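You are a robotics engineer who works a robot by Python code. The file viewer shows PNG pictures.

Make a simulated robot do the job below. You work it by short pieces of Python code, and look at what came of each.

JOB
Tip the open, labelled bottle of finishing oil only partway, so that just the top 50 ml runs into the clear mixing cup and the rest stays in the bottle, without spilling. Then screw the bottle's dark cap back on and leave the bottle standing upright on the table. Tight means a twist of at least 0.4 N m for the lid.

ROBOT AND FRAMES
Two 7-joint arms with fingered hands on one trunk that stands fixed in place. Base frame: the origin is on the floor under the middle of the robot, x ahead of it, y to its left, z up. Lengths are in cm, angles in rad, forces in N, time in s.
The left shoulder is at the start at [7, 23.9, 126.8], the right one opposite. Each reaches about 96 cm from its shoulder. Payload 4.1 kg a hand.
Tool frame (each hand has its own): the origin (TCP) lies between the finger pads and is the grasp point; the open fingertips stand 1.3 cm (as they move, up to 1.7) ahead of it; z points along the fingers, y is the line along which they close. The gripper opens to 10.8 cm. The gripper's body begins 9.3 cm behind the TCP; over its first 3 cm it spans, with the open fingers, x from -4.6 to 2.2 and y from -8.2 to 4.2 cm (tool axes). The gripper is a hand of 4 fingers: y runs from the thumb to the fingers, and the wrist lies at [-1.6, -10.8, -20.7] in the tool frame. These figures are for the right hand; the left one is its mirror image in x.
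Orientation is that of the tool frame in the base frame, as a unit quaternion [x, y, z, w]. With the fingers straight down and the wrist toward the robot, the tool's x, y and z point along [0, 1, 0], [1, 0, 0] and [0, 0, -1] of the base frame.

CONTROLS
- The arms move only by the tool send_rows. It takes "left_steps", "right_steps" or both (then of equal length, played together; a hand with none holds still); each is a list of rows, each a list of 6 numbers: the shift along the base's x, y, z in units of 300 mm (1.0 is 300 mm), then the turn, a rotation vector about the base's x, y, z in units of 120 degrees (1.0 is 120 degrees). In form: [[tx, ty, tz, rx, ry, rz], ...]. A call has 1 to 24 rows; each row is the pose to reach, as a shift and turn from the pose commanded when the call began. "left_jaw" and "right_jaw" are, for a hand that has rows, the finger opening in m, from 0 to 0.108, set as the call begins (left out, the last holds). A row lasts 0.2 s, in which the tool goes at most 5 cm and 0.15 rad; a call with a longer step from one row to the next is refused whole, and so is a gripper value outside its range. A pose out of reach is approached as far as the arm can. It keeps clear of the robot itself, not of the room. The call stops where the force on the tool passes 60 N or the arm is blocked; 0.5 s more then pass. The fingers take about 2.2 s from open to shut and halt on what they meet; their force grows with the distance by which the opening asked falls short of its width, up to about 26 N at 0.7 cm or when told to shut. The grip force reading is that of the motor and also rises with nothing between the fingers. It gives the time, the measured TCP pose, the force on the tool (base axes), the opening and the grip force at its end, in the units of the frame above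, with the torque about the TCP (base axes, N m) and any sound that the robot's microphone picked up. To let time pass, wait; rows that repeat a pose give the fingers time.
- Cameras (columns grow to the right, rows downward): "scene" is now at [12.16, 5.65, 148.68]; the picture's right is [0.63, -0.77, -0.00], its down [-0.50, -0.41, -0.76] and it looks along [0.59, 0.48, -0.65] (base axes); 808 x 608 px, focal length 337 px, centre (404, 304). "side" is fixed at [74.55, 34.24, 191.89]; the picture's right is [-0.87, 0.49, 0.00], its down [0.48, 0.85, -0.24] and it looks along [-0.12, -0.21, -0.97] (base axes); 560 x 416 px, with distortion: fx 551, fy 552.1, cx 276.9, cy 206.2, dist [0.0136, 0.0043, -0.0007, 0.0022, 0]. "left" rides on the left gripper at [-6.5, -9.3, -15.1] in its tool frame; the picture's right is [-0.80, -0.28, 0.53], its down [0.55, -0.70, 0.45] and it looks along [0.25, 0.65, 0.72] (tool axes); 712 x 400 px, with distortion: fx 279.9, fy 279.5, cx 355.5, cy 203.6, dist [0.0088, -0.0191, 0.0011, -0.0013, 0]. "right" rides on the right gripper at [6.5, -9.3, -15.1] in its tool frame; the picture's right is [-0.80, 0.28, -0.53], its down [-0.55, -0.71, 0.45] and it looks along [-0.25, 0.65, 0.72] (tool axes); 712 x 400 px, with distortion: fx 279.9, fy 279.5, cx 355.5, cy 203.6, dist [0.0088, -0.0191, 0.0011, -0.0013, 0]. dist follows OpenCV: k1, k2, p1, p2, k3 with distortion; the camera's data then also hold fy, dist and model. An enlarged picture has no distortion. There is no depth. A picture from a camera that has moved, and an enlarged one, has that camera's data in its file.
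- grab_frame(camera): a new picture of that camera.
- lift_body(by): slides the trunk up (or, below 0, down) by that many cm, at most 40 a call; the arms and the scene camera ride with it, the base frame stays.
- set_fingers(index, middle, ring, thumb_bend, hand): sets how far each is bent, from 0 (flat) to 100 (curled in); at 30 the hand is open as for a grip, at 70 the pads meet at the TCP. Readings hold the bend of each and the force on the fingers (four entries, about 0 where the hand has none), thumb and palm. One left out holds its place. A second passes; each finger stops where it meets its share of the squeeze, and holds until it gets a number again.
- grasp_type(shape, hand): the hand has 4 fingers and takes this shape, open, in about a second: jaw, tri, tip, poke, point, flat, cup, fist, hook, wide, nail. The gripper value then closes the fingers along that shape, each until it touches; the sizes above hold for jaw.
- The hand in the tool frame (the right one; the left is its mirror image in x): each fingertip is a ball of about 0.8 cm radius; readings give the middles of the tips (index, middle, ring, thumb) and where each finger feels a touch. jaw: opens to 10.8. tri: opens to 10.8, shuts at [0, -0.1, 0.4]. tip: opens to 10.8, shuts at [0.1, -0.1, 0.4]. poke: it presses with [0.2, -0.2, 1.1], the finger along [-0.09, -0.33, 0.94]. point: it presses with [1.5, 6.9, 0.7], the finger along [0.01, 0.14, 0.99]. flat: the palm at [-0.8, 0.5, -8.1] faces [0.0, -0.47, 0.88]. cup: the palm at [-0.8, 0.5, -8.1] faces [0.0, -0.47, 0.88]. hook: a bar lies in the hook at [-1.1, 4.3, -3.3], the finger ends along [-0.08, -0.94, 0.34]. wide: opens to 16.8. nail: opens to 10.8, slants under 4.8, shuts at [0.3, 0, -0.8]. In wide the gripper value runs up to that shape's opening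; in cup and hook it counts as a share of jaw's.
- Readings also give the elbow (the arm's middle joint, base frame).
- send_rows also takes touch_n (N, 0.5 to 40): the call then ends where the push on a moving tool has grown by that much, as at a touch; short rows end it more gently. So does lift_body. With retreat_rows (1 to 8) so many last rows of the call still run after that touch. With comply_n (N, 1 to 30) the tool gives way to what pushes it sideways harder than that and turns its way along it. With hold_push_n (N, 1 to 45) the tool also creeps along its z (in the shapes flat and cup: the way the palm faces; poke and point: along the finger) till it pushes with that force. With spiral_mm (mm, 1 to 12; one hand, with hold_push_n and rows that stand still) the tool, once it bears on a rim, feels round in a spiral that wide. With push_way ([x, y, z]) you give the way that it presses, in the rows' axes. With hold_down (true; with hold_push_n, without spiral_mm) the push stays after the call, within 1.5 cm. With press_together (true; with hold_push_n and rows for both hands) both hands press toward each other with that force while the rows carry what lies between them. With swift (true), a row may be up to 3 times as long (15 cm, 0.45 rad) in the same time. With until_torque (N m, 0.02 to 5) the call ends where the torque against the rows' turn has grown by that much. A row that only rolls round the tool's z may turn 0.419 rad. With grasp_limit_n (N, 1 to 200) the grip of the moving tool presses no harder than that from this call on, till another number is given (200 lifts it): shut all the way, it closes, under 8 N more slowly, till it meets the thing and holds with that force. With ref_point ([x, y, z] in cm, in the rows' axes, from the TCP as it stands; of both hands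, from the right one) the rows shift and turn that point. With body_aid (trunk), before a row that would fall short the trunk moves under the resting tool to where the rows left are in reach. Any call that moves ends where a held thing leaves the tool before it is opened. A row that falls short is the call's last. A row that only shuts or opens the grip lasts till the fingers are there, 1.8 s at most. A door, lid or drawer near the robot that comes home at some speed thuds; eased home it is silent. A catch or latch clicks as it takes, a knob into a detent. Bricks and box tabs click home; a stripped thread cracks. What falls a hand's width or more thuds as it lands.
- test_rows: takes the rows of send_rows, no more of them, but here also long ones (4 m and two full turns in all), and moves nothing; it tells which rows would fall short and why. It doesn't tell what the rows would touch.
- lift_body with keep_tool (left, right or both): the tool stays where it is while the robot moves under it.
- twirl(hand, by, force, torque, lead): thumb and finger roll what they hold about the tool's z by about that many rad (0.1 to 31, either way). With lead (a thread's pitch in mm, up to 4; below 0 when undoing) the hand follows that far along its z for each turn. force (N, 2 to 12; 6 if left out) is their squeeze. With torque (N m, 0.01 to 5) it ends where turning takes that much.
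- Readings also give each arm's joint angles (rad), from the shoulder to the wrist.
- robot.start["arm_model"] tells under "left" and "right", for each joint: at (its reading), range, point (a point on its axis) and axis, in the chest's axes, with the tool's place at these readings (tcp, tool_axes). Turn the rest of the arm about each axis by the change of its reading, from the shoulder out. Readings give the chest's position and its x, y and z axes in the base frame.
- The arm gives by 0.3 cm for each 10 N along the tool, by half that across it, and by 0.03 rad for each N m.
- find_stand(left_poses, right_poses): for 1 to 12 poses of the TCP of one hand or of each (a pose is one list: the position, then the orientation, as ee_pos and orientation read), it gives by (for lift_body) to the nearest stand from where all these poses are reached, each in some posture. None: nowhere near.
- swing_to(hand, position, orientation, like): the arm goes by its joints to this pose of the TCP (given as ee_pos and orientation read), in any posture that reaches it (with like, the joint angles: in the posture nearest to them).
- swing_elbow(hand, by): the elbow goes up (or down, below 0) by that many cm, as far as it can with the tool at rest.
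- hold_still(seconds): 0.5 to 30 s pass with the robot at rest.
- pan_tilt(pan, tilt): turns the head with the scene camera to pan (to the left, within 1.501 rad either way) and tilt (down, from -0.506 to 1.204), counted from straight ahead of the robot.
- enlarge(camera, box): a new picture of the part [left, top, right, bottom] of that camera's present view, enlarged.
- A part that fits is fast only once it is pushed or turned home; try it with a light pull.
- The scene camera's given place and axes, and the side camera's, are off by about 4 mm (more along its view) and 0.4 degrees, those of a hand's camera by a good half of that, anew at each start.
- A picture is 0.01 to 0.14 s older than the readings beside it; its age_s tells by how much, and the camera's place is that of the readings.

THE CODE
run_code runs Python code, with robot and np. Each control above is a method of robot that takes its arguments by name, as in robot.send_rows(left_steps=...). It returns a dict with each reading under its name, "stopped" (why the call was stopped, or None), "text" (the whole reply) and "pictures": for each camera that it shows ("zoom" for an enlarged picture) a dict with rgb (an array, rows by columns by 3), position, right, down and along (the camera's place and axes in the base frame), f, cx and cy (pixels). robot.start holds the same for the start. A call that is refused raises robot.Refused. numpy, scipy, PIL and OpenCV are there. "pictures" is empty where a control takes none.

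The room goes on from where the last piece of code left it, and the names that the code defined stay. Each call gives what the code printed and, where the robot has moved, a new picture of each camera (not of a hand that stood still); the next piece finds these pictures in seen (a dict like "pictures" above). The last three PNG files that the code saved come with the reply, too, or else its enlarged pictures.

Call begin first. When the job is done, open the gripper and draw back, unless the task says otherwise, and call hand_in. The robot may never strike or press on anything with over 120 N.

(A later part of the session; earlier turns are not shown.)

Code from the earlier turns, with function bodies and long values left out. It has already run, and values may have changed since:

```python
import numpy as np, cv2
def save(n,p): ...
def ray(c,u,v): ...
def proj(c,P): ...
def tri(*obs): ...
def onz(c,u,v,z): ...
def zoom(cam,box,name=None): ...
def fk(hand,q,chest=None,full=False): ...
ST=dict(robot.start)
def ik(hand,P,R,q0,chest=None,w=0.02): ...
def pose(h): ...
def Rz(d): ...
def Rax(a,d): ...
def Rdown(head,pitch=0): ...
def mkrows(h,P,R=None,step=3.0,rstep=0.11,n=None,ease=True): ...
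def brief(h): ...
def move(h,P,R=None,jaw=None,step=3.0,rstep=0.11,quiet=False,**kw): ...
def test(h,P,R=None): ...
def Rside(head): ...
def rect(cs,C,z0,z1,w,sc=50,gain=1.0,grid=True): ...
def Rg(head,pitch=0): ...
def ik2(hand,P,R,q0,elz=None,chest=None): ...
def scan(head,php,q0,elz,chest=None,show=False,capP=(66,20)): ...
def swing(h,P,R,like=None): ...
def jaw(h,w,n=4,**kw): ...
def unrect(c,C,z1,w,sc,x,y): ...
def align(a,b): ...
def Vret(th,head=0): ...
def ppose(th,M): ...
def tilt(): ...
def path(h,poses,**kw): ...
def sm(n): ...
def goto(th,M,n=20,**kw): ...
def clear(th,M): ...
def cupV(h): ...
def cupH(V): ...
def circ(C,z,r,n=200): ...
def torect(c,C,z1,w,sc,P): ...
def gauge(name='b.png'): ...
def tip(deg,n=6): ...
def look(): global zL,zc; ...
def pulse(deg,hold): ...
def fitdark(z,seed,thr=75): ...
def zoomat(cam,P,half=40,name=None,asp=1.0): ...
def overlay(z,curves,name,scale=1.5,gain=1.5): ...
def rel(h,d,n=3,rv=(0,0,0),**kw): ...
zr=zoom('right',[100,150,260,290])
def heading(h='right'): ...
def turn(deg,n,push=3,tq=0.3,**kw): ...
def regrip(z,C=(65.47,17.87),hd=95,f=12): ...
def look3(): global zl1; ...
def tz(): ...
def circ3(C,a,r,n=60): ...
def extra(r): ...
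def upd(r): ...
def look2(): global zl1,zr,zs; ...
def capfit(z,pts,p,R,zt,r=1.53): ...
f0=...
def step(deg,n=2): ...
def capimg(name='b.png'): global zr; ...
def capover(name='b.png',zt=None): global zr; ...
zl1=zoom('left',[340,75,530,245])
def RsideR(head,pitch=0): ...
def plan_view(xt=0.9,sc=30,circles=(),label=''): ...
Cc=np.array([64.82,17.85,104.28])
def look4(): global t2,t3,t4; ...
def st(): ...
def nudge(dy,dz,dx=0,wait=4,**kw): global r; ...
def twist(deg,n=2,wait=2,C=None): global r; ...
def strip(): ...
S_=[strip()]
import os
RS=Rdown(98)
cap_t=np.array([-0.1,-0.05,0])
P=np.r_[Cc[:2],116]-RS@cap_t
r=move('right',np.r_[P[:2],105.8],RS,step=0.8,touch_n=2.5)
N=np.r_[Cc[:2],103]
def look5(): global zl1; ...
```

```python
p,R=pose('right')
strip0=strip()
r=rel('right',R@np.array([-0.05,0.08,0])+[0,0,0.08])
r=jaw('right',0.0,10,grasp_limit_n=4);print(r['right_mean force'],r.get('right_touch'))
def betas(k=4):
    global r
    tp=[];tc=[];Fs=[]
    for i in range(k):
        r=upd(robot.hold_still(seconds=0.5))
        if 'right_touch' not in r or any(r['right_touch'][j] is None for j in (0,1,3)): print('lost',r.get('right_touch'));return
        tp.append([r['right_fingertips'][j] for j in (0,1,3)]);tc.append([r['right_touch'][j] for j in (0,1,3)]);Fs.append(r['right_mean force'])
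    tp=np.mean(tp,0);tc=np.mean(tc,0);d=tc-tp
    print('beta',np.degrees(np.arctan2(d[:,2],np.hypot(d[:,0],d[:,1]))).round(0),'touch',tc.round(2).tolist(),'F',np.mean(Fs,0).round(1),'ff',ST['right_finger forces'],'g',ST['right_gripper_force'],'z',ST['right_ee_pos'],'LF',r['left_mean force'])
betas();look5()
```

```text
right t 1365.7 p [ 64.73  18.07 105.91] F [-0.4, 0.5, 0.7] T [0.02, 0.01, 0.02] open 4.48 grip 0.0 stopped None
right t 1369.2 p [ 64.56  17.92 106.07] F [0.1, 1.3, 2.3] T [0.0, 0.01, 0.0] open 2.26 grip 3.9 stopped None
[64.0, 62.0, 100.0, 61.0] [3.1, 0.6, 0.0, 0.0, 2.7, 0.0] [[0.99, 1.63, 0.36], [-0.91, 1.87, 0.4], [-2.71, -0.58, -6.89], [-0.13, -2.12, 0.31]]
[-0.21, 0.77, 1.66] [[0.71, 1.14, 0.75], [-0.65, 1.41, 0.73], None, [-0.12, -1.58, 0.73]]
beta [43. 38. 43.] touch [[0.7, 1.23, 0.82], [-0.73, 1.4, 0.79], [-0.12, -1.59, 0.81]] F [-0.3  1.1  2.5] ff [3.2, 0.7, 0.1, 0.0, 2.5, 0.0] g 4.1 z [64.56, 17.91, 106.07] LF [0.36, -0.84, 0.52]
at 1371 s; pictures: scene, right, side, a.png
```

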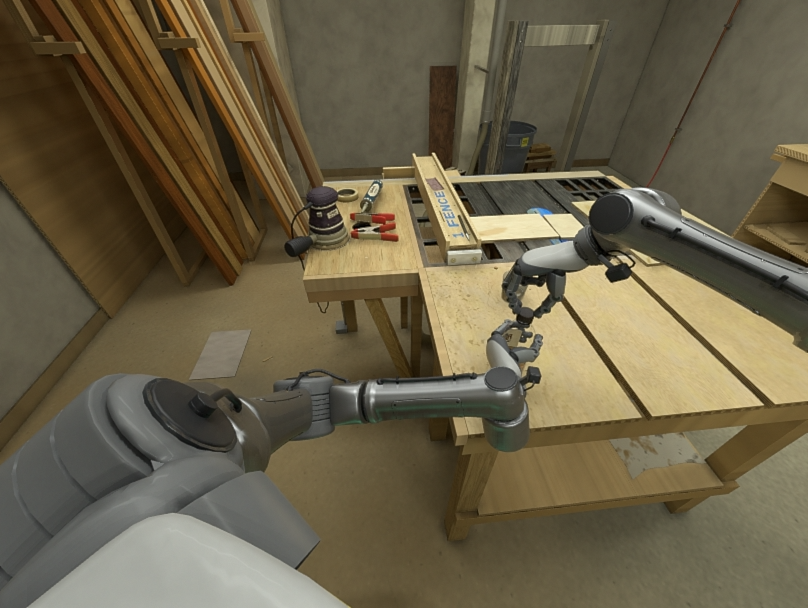

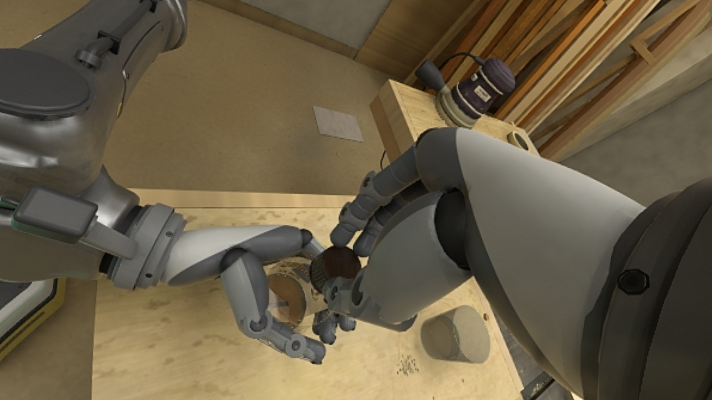

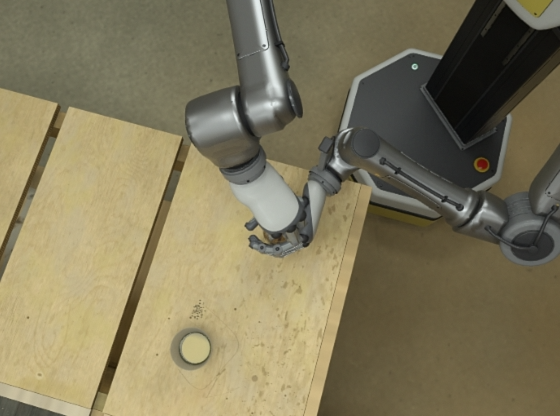

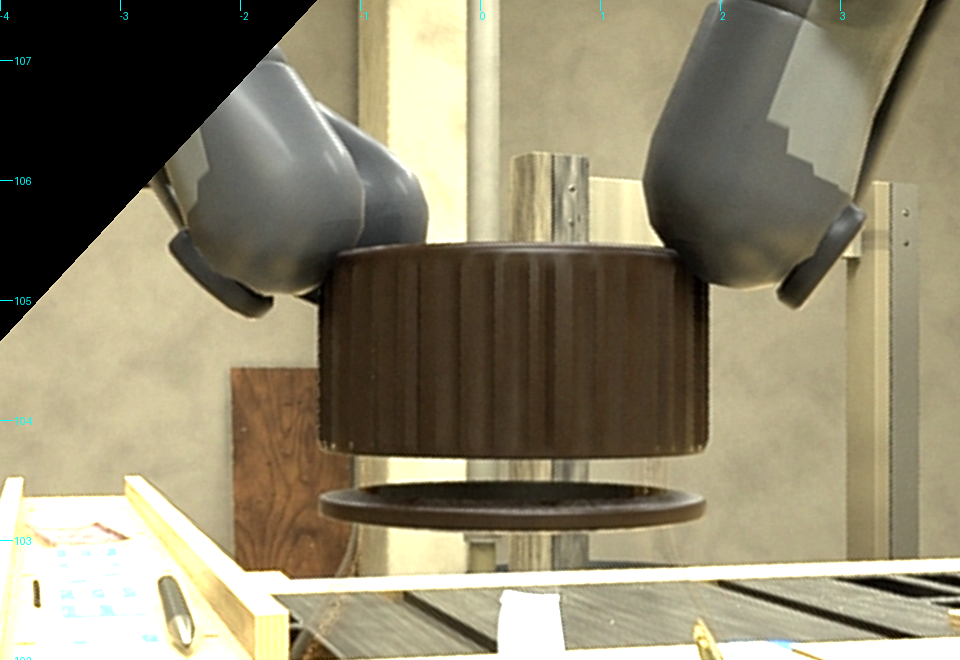

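```python
def stage(S,Pw):
    global r
    F=np.array(r['right_mean force'])
    d=np.r_[np.clip(F[:2]*0.05,-0.15,0.15),-np.clip((Pw-F[2])*0.03,-0.35,0.35)]/30
    rows=[list(np.r_[d*s,0,0,0]) for s in [0.25,0.5,0.75,1,1,1,1]]
    r=upd(robot.send_rows(right_steps=rows,right_jaw=0.0,grasp_limit_n=S))
    if r['stopped']: print(r['stopped'])
    betas(2)
    return np.array(r['right_mean force'])
for S,Pw in ((7,10),(12,18),(16,24)):
    F=stage(S,Pw)
    if np.hypot(F[0],F[1])>5 or 'right_touch' not in r:break
look5()
```

```text
beta [29. 39. 54.] touch [[0.66, 1.23, 0.78], [-0.68, 1.32, 0.83], [-0.12, -1.7, 0.81]] F [-1.3  0.3  6.6] ff [4.6, 0.7, 0.0, 0.1, 5.4, 0.0] g 5.5 z [64.67, 18.08, 105.95] LF [0.97, 0.22, -0.01]
beta [16. 30. 49.] touch [[0.68, 1.1, 0.69], [-0.7, 1.3, 0.69], [-0.1, -1.7, 0.73]] F [-0.5  0.3 11.1] ff [5.0, 1.3, 0.1, 0.0, 8.4, 0.1] g 4.3 z [64.62, 18.01, 105.79] LF [1.26, 0.09, 0.06]
beta [16. 17. 33.] touch [[0.7, 1.1, 0.56], [-0.66, 1.37, 0.56], [-0.18, -1.68, 0.6]] F [-0.6 -1.1 15.6] ff [6.3, 3.3, 0.1, 0.0, 12.3, 0.1] g 7.8 z [64.4, 18.07, 105.85] LF [0.92, 1.39, 0.15]
at 1380 s; pictures: scene, side, a.png
```

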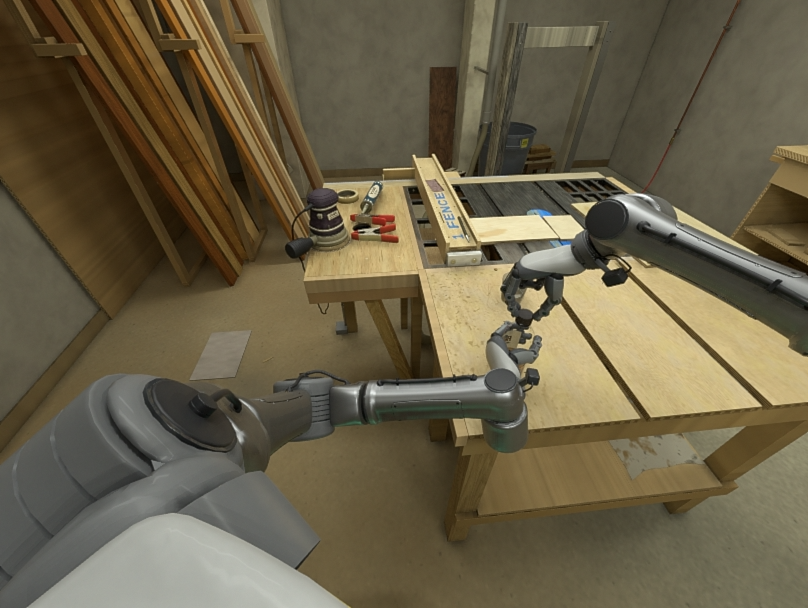

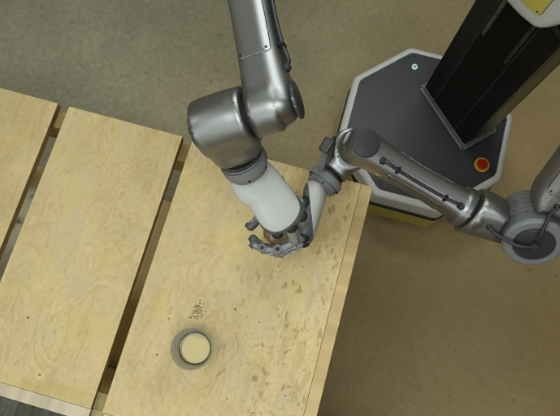

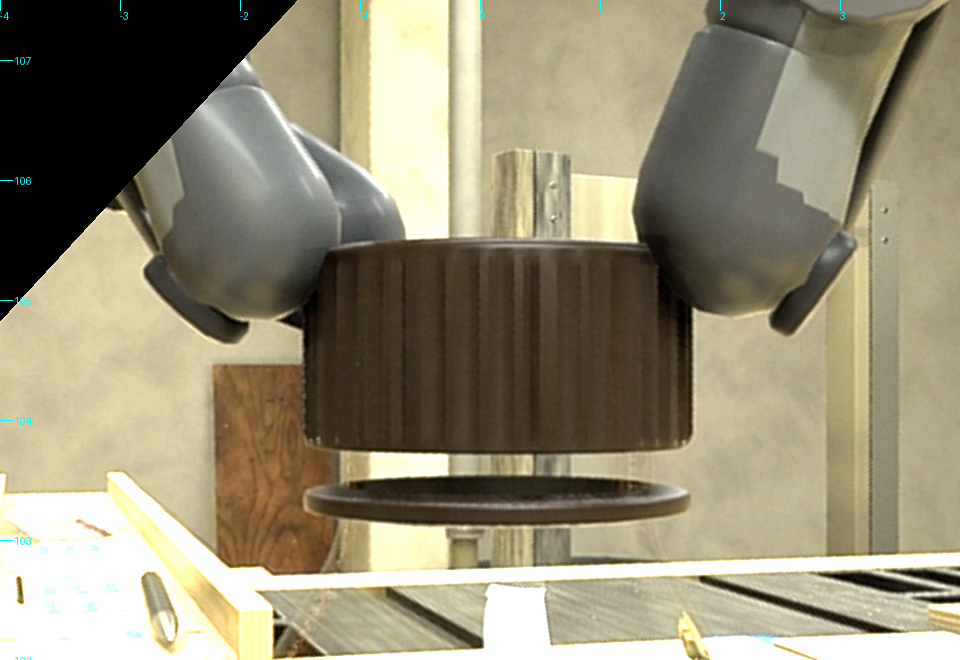

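```python
r=jaw('right',0.0,12,grasp_limit_n=20);betas(2)
r=upd(robot.hold_still(seconds=3));betas(2)
print(r['text'][-900:])
```

```text
right t 1382.9 p [ 64.38  18.09 105.85] F [-0.7, -0.6, 15.5] T [-0.1, 0.02, -0.04] open 2.28 grip 7.2 stopped None
[65.0, 62.0, 99.0, 60.0] [8.0, 3.9, 0.1, 0.0, 13.8, 0.0] [[0.98, 1.53, 0.35], [-0.89, 1.76, 0.43], [-2.64, -0.72, -6.56], [-0.12, -2.15, 0.3]]
beta [-4.  4. 12.] touch [[0.67, 1.1, 0.4], [-0.69, 1.34, 0.4], [-0.2, -1.75, 0.41]] F [-1.  -0.7 11.7] ff [6.4, 3.5, 0.0, 0.1, 9.7, 0.1] g 10.4 z [64.46, 17.98, 105.37] LF [0.88, 0.31, 0.11]
beta [  4. -13.   4.] touch [[0.82, 1.08, 0.44], [-0.78, 1.4, 0.35], [-0.21, -1.68, 0.39]] F [-1.2 -1.1  9.9] ff [11.4, 8.7, 0.0, 0.0, 20.9, 0.0] g 20.0 z [64.46, 17.96, 105.37] LF [1.66, 1.18, -0.02]
 1.904, 2.391, 1.395, -0.293]
left_elbow: [26.3, 39.28, 97.82]
right_ee_pos: [64.46, 17.96, 105.37]
right_orientation: [-0.07, 0.998, -0.001, 0.002]
right_wrist_force: [-1.7, -1.5, 10.2]
right_mean force: [-1.04, -1.38, 9.89]
right_ft_torque: [-0.04, 0.02, -0.03]
right_opening: 2.14
right_gripper_force: 20.0
right_shape: tri
right_bend: [65.0, 62.0, 100.0, 60.0]
right_finger forces: [11.4, 8.7, 0.0, 0.0, 20.9, 0.0]
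right_fingertips: [[1.05, 1.58, 0.4], [-1.01, 1.83, 0.46], [-2.67, -0.56, -7.07], [-0.1, -2.22, 0.35]]
right_touch: [[0.81, 1.08, 0.43], [-0.8, 1.38, 0.35], -, [-0.23, -1.66, 0.42]]
right_joint angles: [1.508, 0.297, -1.208, 1.253, 1.812, -1.042, -0.557]
right_elbow: [47.41, -20.64, 127.46]
trunk travel left (down, up): [-78.2, 15.8]
chest position: [0.46, 0.08, 127.52]
chest axes: [[1.0, 0.0, -0.0034], [0.0, 1.0, -0.0008], [0.0034, 0.0008, 1.0]]
head pan, tilt: [0.684, 0.705]
at 1388 s; pictures: scene, right, side
```

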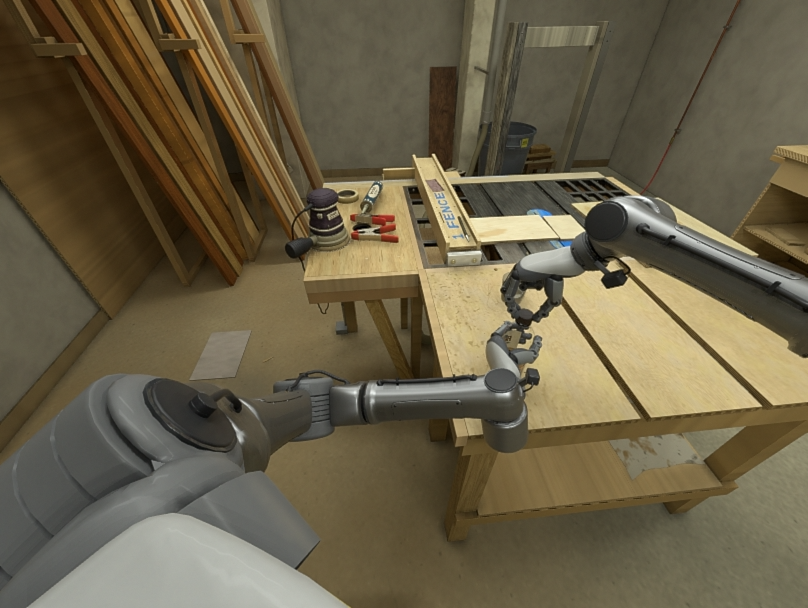

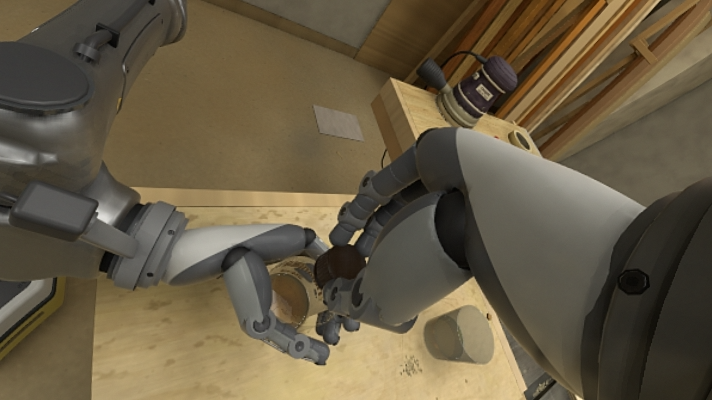

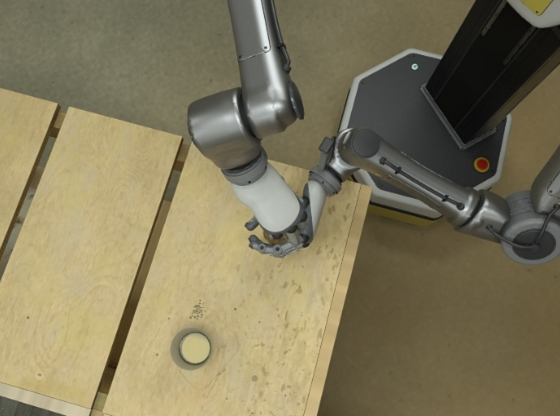

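```python
r=rel('right',[0,0,0.28],3)
r=jaw('right',0.045,6)
r=upd(robot.hold_still(seconds=1));print(r['left_mean force'])
r=rel('left',[0,0,-0.25],4);r=upd(robot.hold_still(seconds=2));print(r['left_mean force'],r['left_ft_torque'])
cap_t=np.array([-0.03,-0.05,0])
r=move('right',np.r_[64.72,17.9,104.75]-RS@cap_t,RS)
capover();look5()
```

```text
right t 1389.0 p [ 64.49  17.96 105.42] F [-0.7, -0.3, 5.4] T [-0.04, 0.05, 0.01] open 2.17 grip 19.9 stopped None
right t 1392.6 p [ 64.57  17.89 105.61] F [-0.6, 1.0, -0.8] T [-0.02, -0.01, 0.0] open 4.56 grip 0.0 stopped None
[53.0, 53.0, 95.0, 53.0] [0.0, 0.1, 0.0, 0.0, 0.0, 0.0] [[0.97, 2.98, 0.4], [-0.97, 3.04, 0.37], [-2.68, -0.91, -5.95], [-0.29, -3.1, 0.3]]
[0.29, -0.22, 0.99]
left t 1394.9 p [69.57 16.63 96.31] F [-0.1, 0.8, 5.8] T [0.09, 0.24, -0.05] open 2.32 grip 24.6 stopped None
[0.78, 0.49, 5.9] [0.06, 0.22, -0.06]
right t 1397.6 p [ 64.74  18.06 104.36] F [-1.0, -0.2, 1.2] T [-0.01, -0.01, -0.01] open 4.56 grip 0.1 stopped None
at 1398 s; pictures: scene, right, side, b.png, a.png
```

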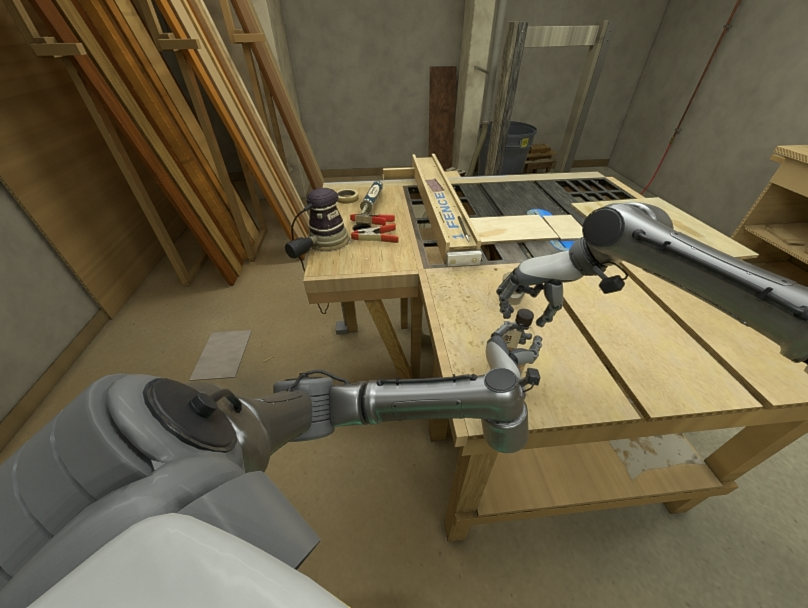

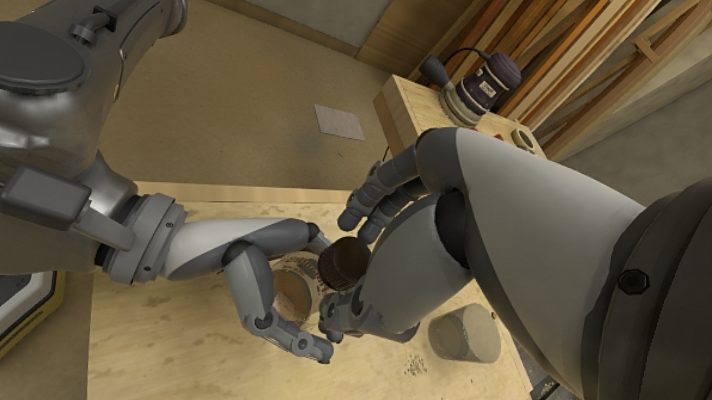

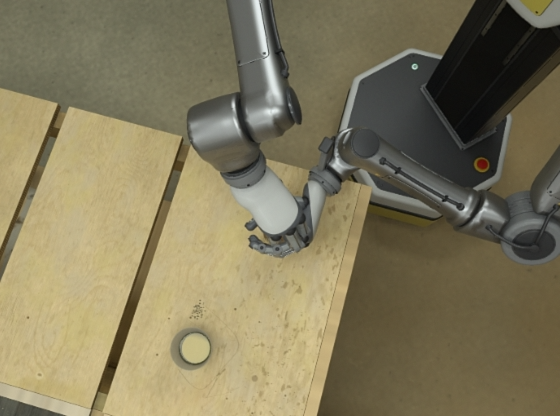

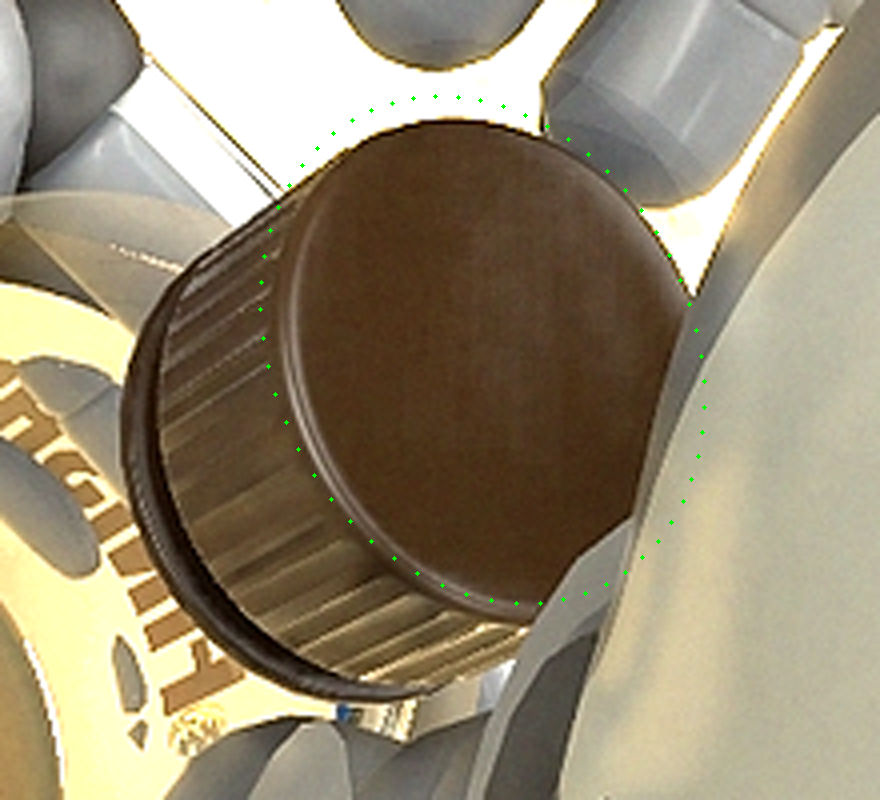

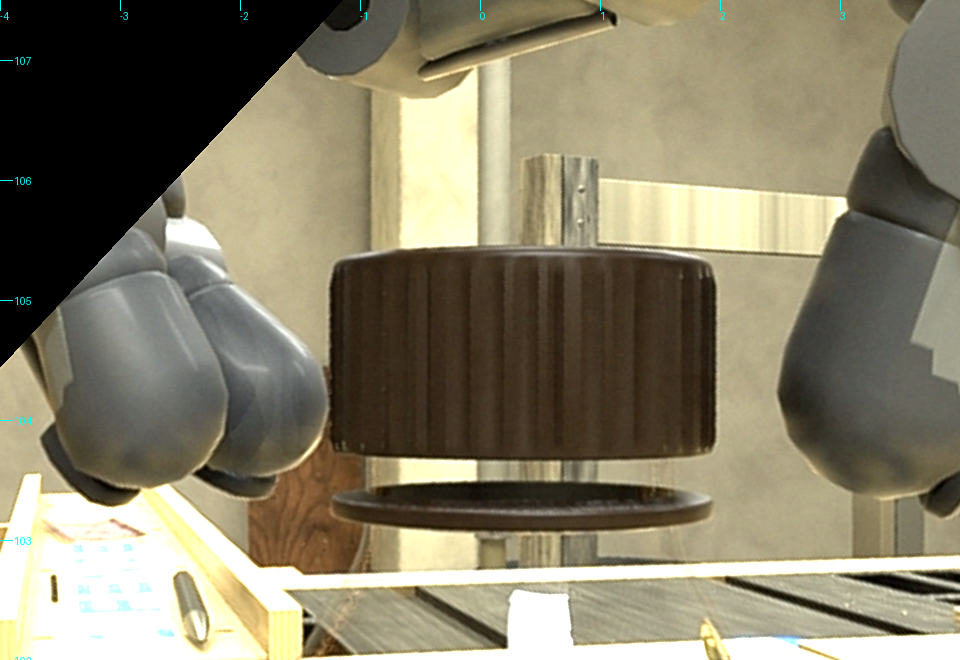

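```python
import inspect
r = robot.hold_still(seconds=0.5)
print(r['text'])
```

```text
clock: 1398.1
left_ee_pos: [69.56, 16.63, 96.31]
left_orientation: [0.095, 0.732, -0.092, 0.668]
left_wrist_force: [0.2, 0.5, 6.8]
left_mean force: [0.72, 0.51, 5.66]
left_ft_torque: [0.08, 0.17, -0.04]
left_opening: 2.3
left_gripper_force: 25.2
left_shape: jaw
left_bend: [65.0, 71.0, 70.0, 58.0]
left_finger forces: [17.0, 11.6, 3.3, 0.0, 32.0, 0.0]
left_fingertips: [[-0.92, 1.85, 0.2], [0.94, 0.48, 0.14], [2.77, 1.15, -0.3], [-0.01, -1.69, 0.08]]
left_touch: [[-1.18, 3.13, -5.22], [1.02, 3.13, -4.99], [3.04, 3.11, -4.95], [0.01, -2.57, -3.25]]
left_joint angles: [0.452, 0.517, -0.766, 1.906, 2.395, 1.396, -0.298]
left_elbow: [26.3, 39.28, 97.82]
right_ee_pos: [64.74, 18.06, 104.39]
right_orientation: [-0.071, 0.997, 0.0, 0.0]
right_wrist_force: [-0.9, 0.3, -0.2]
right_mean force: [-0.04, 0.06, 0.17]
right_ft_torque: [0.0, 0.01, 0.01]
right_opening: 4.56
right_gripper_force: 0.1
right_shape: tri
right_bend: [53.0, 53.0, 95.0, 53.0]
right_finger forces: [0.0, 0.0, 0.0, 0.0, 0.1, 0.0]
right_fingertips: [[0.97, 2.98, 0.4], [-0.97, 3.04, 0.37], [-2.68, -0.91, -5.95], [-0.29, -3.1, 0.3]]
right_joint angles: [1.494, 0.286, -1.208, 1.241, 1.803, -1.038, -0.571]
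right_elbow: [47.21, -20.69, 126.8]
trunk travel left (down, up): [-78.2, 15.8]
chest position: [0.49, 0.25, 127.6]
chest axes: [[1.0, 0.0, -0.0039], [0.0, 1.0, -0.001], [0.0039, 0.001, 1.0]]
head pan, tilt: [0.684, 0.705]
at 1398 s; pictures: scene, side
```

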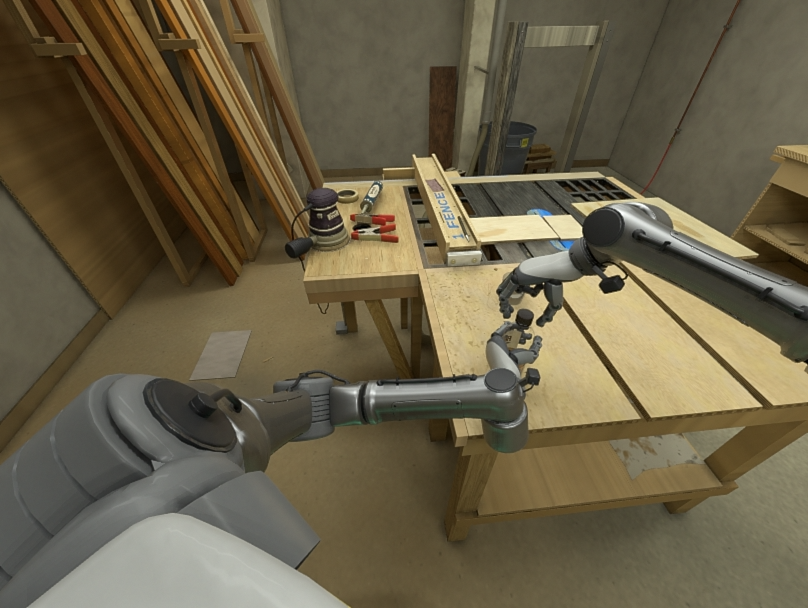

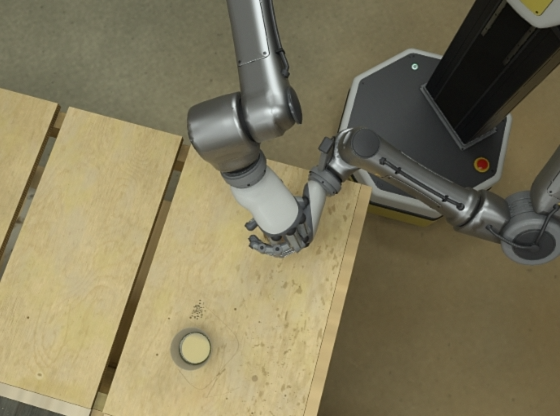

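```python
p,R=pose('right')
print(p,R,cap_t,Cc,N)
tgt=p+R@np.array([-0.07,-0.15,0]); tgt[2]=104.68
move('right',tgt,RS)
capover(); look5()
print(pose('right')[0])
```

```text
[ 64.74  18.06 104.36] [[-0.99  -0.142  0.   ]
 [-0.142  0.99   0.   ]
 [-0.     0.    -1.   ]] [-0.03 -0.05  0.  ] [ 64.82  17.85 104.28] [ 64.82  17.85 103.  ]
right t 1398.8 p [ 64.97  17.97 104.77] F [-0.4, 0.1, -0.1] T [0.01, -0.01, 0.02] open 4.56 grip 0.1 stopped None
[ 64.97  17.97 104.77]
at 1399 s; pictures: scene, right, side, b.png, a.png
```

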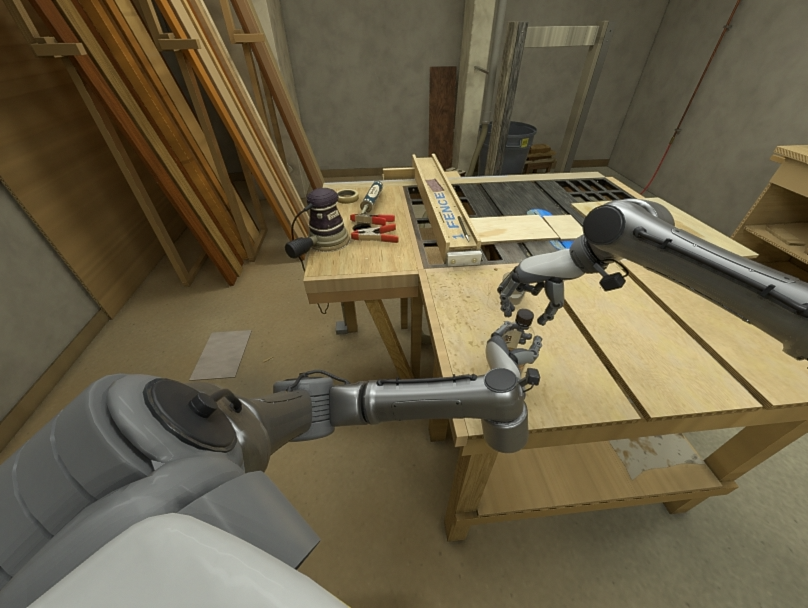

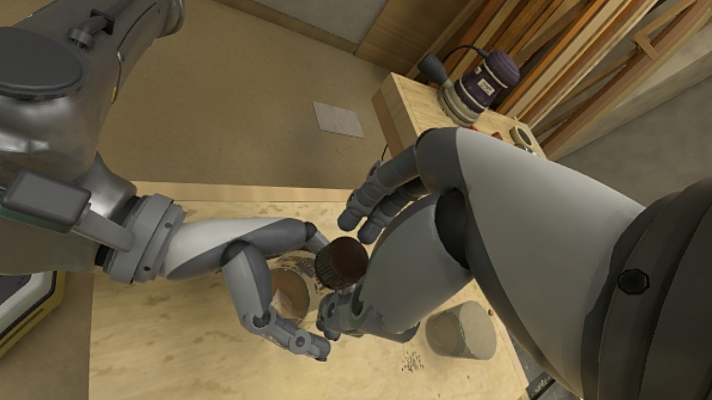

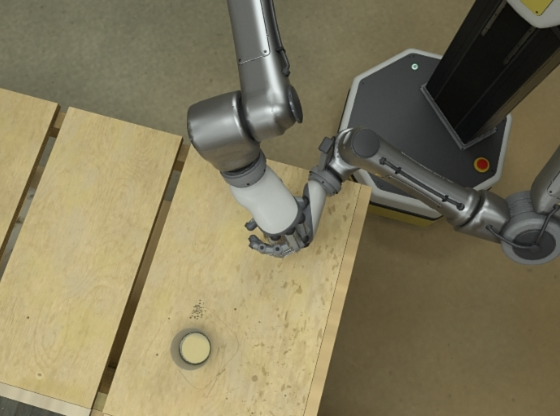

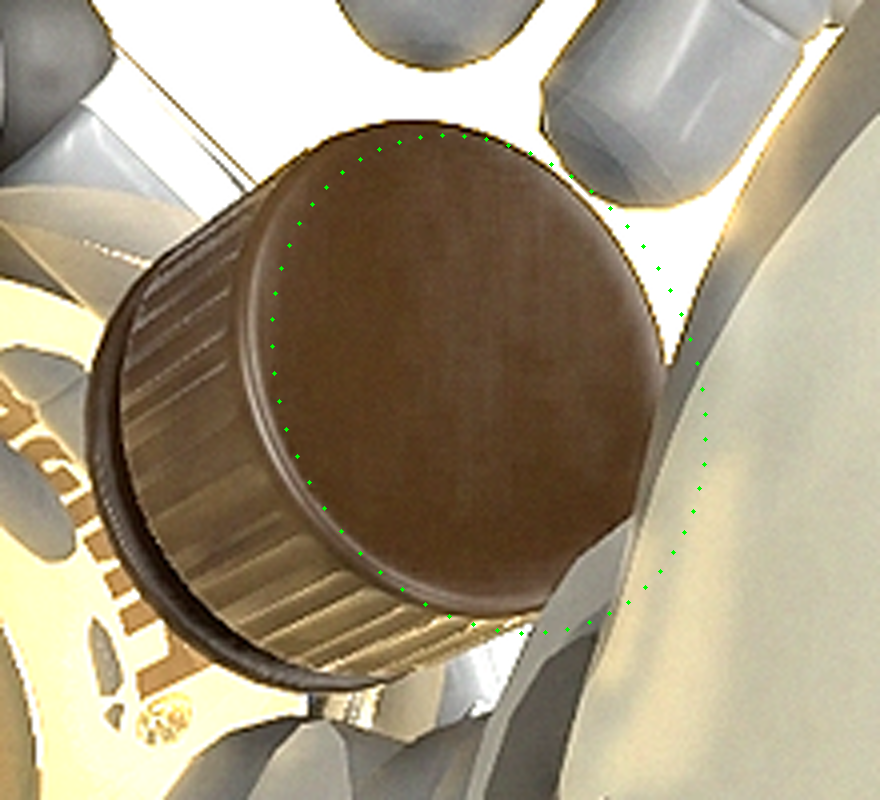

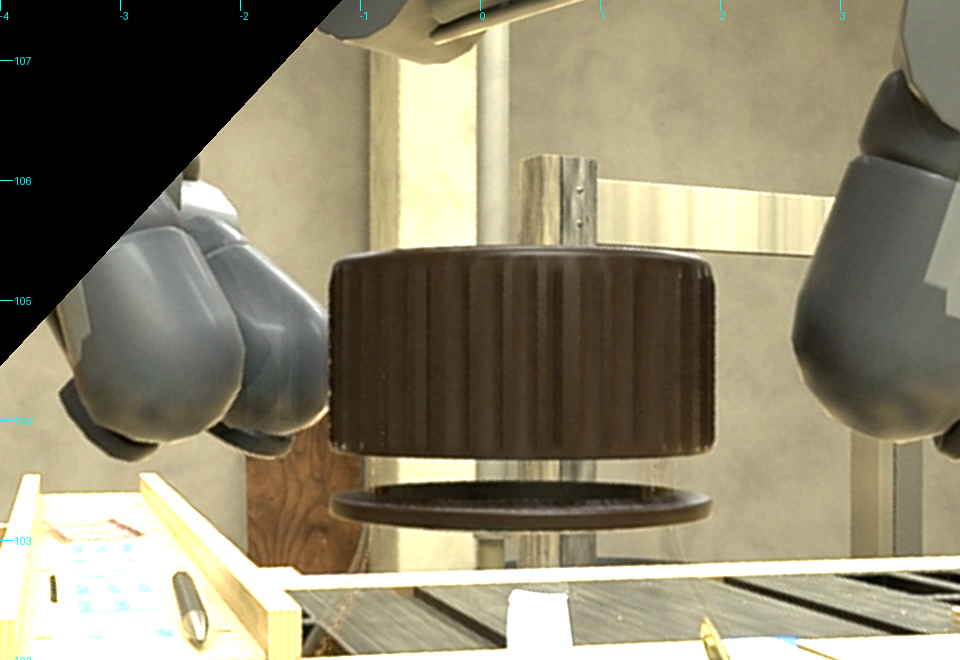

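```python
def capfit(px):
    p,R=pose('right')
    P=[]
    for u,v in px:
        u=u/4+240;v=v/4+80
        d=np.array(zr['along'])+np.array(zr['right'])*(u-zr['cx'])/zr['f']+np.array(zr['down'])*(v-zr['cy'])/zr['f']
        o=np.array(zr['position']);P.append(o+d*(105.05-o[2])/d[2])
    P=(np.array(P)-p)@R
    A=np.c_[2*P[:,0],2*P[:,1],np.ones(len(P))];s=np.linalg.lstsq(A,(P[:,:2]**2).sum(1),rcond=None)[0]
    off=f0[0][:2]-np.array([-0.17,-0.03])
    return s[:2]-off,np.sqrt(s[2]+s[0]**2+s[1]**2),off
c,rr,off=capfit([(410,120),(480,130),(550,168),(610,232),(650,305),(667,370),(236,340),(250,240),(270,455),(335,548),(420,605),(500,618)])
print(c,rr,off)
p,R=pose('right')
d=R@np.r_[c-cap_t[:2],0]; d[2]=-0.08
print(d)
rel('right',d,n=3)
capover()
```

```text
[ 0.228 -0.088] 1.5547589521383007 [0.325 0.019]
[-0.25  -0.072 -0.08 ]
right t 1399.9 p [ 64.54  17.82 104.55] F [-0.1, -0.1, -0.1] T [0.01, -0.03, 0.0] open 4.56 grip 0.0 stopped None
at 1400 s; pictures: scene, right, side, b.png
```

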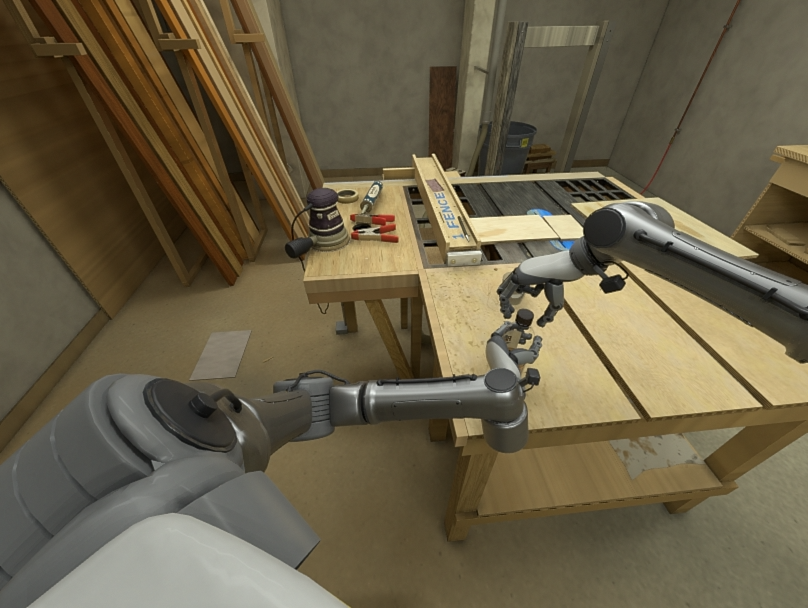

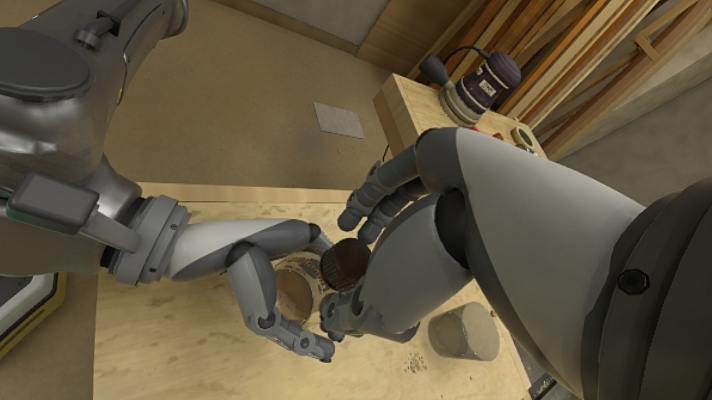

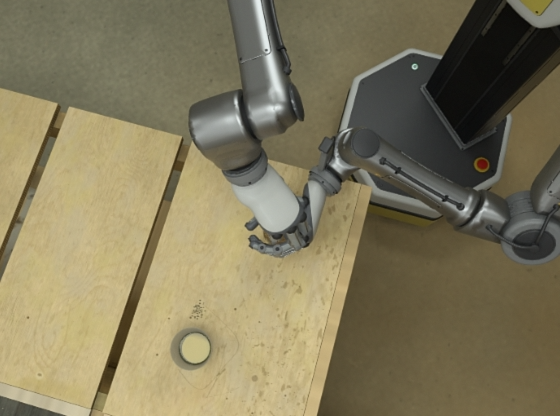

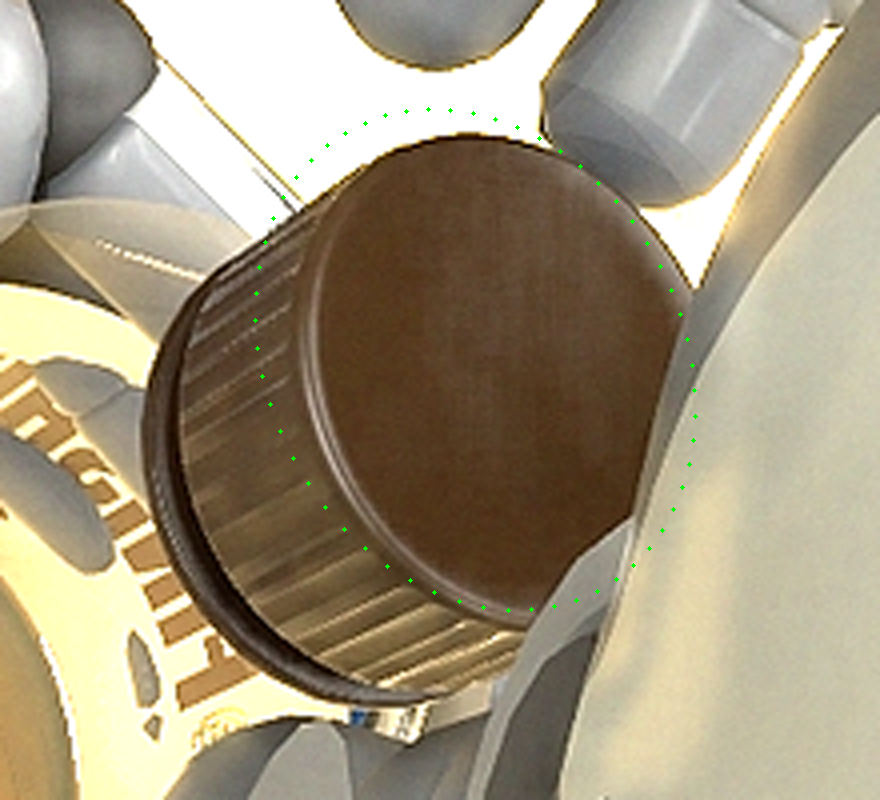

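```python
T=np.array([64.74,17.90,104.68])
for i in range(5):
    p,R=pose('right'); e=T-p
    if np.abs(e).max()<0.05: break
    rel('right',e*0.35,n=4)
    upd(robot.hold_still(seconds=0.5))
print(pose('right')[0])
capover()
```

```text
right t 1401.2 p [ 64.54  17.98 104.66] F [0.1, -0.3, 0.2] T [0.0, 0.0, 0.01] open 4.56 grip 0.0 stopped None
right t 1403.0 p [ 64.68  17.83 104.82] F [-0.1, 0.0, -0.2] T [-0.01, 0.03, 0.01] open 4.56 grip 0.1 stopped None
right t 1404.8 p [ 64.88  17.83 104.63] F [-0.3, 0.6, 0.4] T [-0.04, 0.01, 0.01] open 4.56 grip 0.0 stopped None
right t 1406.6 p [ 64.86  17.83 104.63] F [-0.5, 0.1, -0.2] T [0.01, 0.04, 0.01] open 4.56 grip 0.0 stopped None
right t 1408.4 p [ 64.6   17.92 104.82] F [-0.2, -1.4, -0.1] T [0.04, 0.01, -0.01] open 4.56 grip 0.1 stopped None
[ 64.6   17.92 104.82]
at 1409 s; pictures: scene, side, b.png
```

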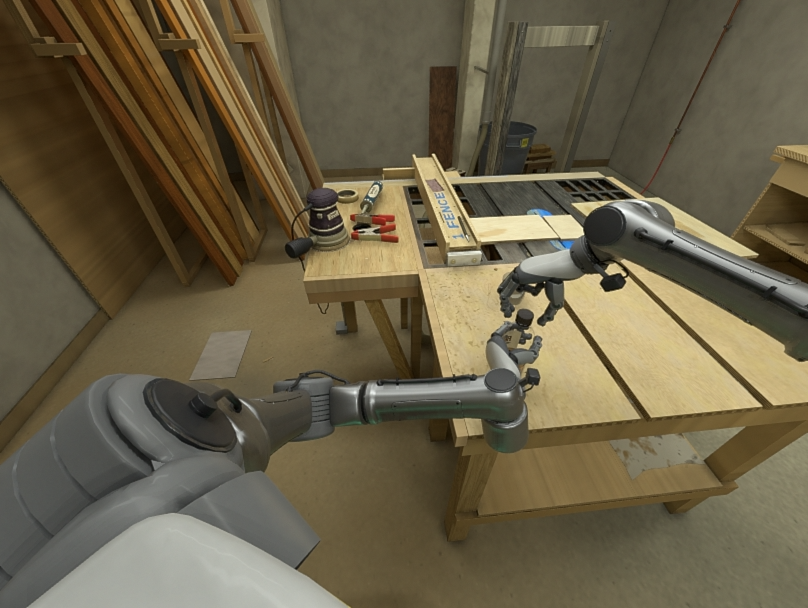

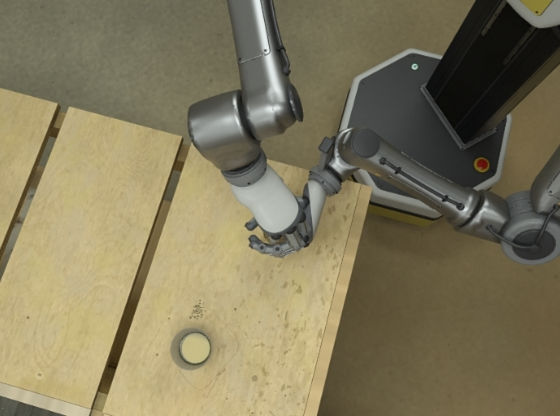

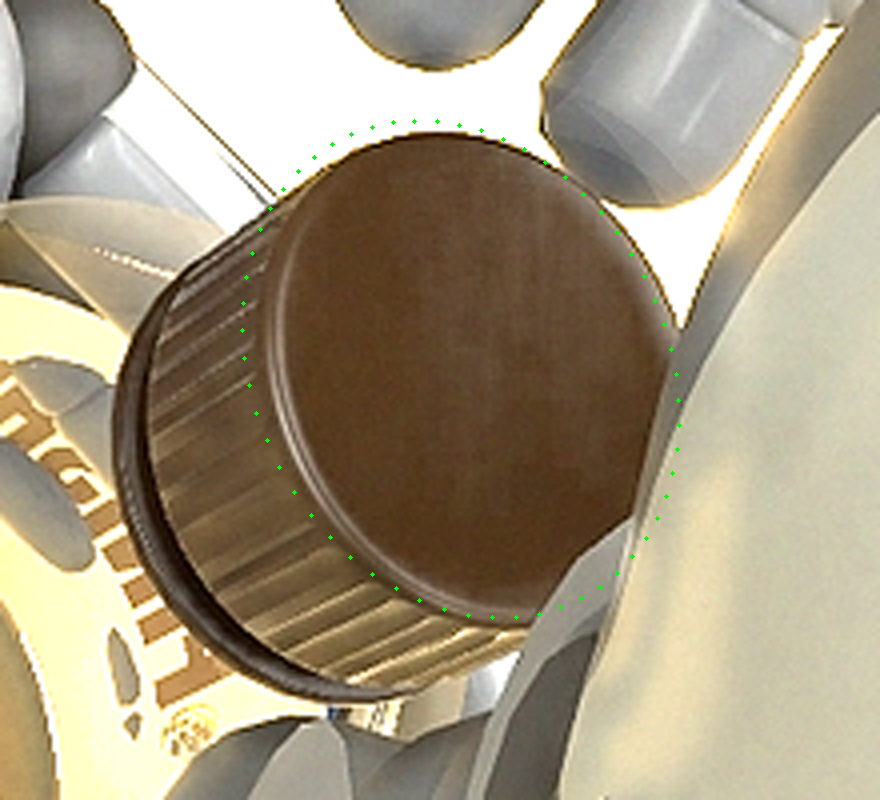

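```python
print(tz())
r=jaw('right',0.0,n=6,grasp_limit_n=5); print(r.get('right_touch'),r.get('right_mean force'))
r=jaw('right',0.0,n=5,grasp_limit_n=15); print(r.get('right_touch'),r.get('right_mean force'))
r=upd(robot.hold_still(seconds=1)); st(); print(r['left_mean force'])
look5(); capover()
```

```text
[ 0.01 -0.02]
right t 1412.8 p [ 64.57  17.93 104.77] F [0.1, -0.7, 0.7] T [0.0, 0.04, -0.01] open 2.42 grip 4.4 stopped None
[61.0, 61.0, 100.0, 60.0] [2.0, 2.7, 0.0, 0.0, 4.2, 0.0] [[0.86, 1.94, 0.48], [-0.92, 1.97, 0.43], [-2.7, -0.66, -6.66], [-0.08, -2.26, 0.3]]
[[0.66, 1.43, 0.43], [-0.72, 1.41, 0.33], None, [-0.05, -1.68, 0.3]] [0.22, 0.47, 0.39]
right t 1414.3 p [ 64.57  17.92 104.77] F [1.0, 0.6, 0.9] T [0.01, -0.03, 0.03] open 2.22 grip 15.3 stopped None
[62.0, 61.0, 100.0, 61.0] [6.6, 8.5, 0.0, 0.0, 14.6, 0.1] [[0.93, 1.77, 0.45], [-0.92, 1.86, 0.52], [-2.74, -0.44, -7.06], [-0.15, -2.12, 0.35]]
[[0.56, 1.42, 0.33], [-0.76, 1.36, 0.47], None, [-0.07, -1.54, 0.31]] [0.32, -0.07, 1.0]
  cap [-0.25 -0.1   0.49] Ftool [-0.5 -0.4 -0.6] ff [6.8, 8.5, 0.0, 0.0, 14.6, 0.0] g 14.7 bend [62.0, 61.0, 100.0, 61.0] tip [-2.72, -0.4, -7.07] touch [[0.56, 1.38, 0.39], [-0.83, 1.48, 0.47], None, [-0.08, -1.62, 0.24]]
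[-0.11, 0.16, 5.73]
at 1415 s; pictures: scene, right, side, a.png, b.png
```

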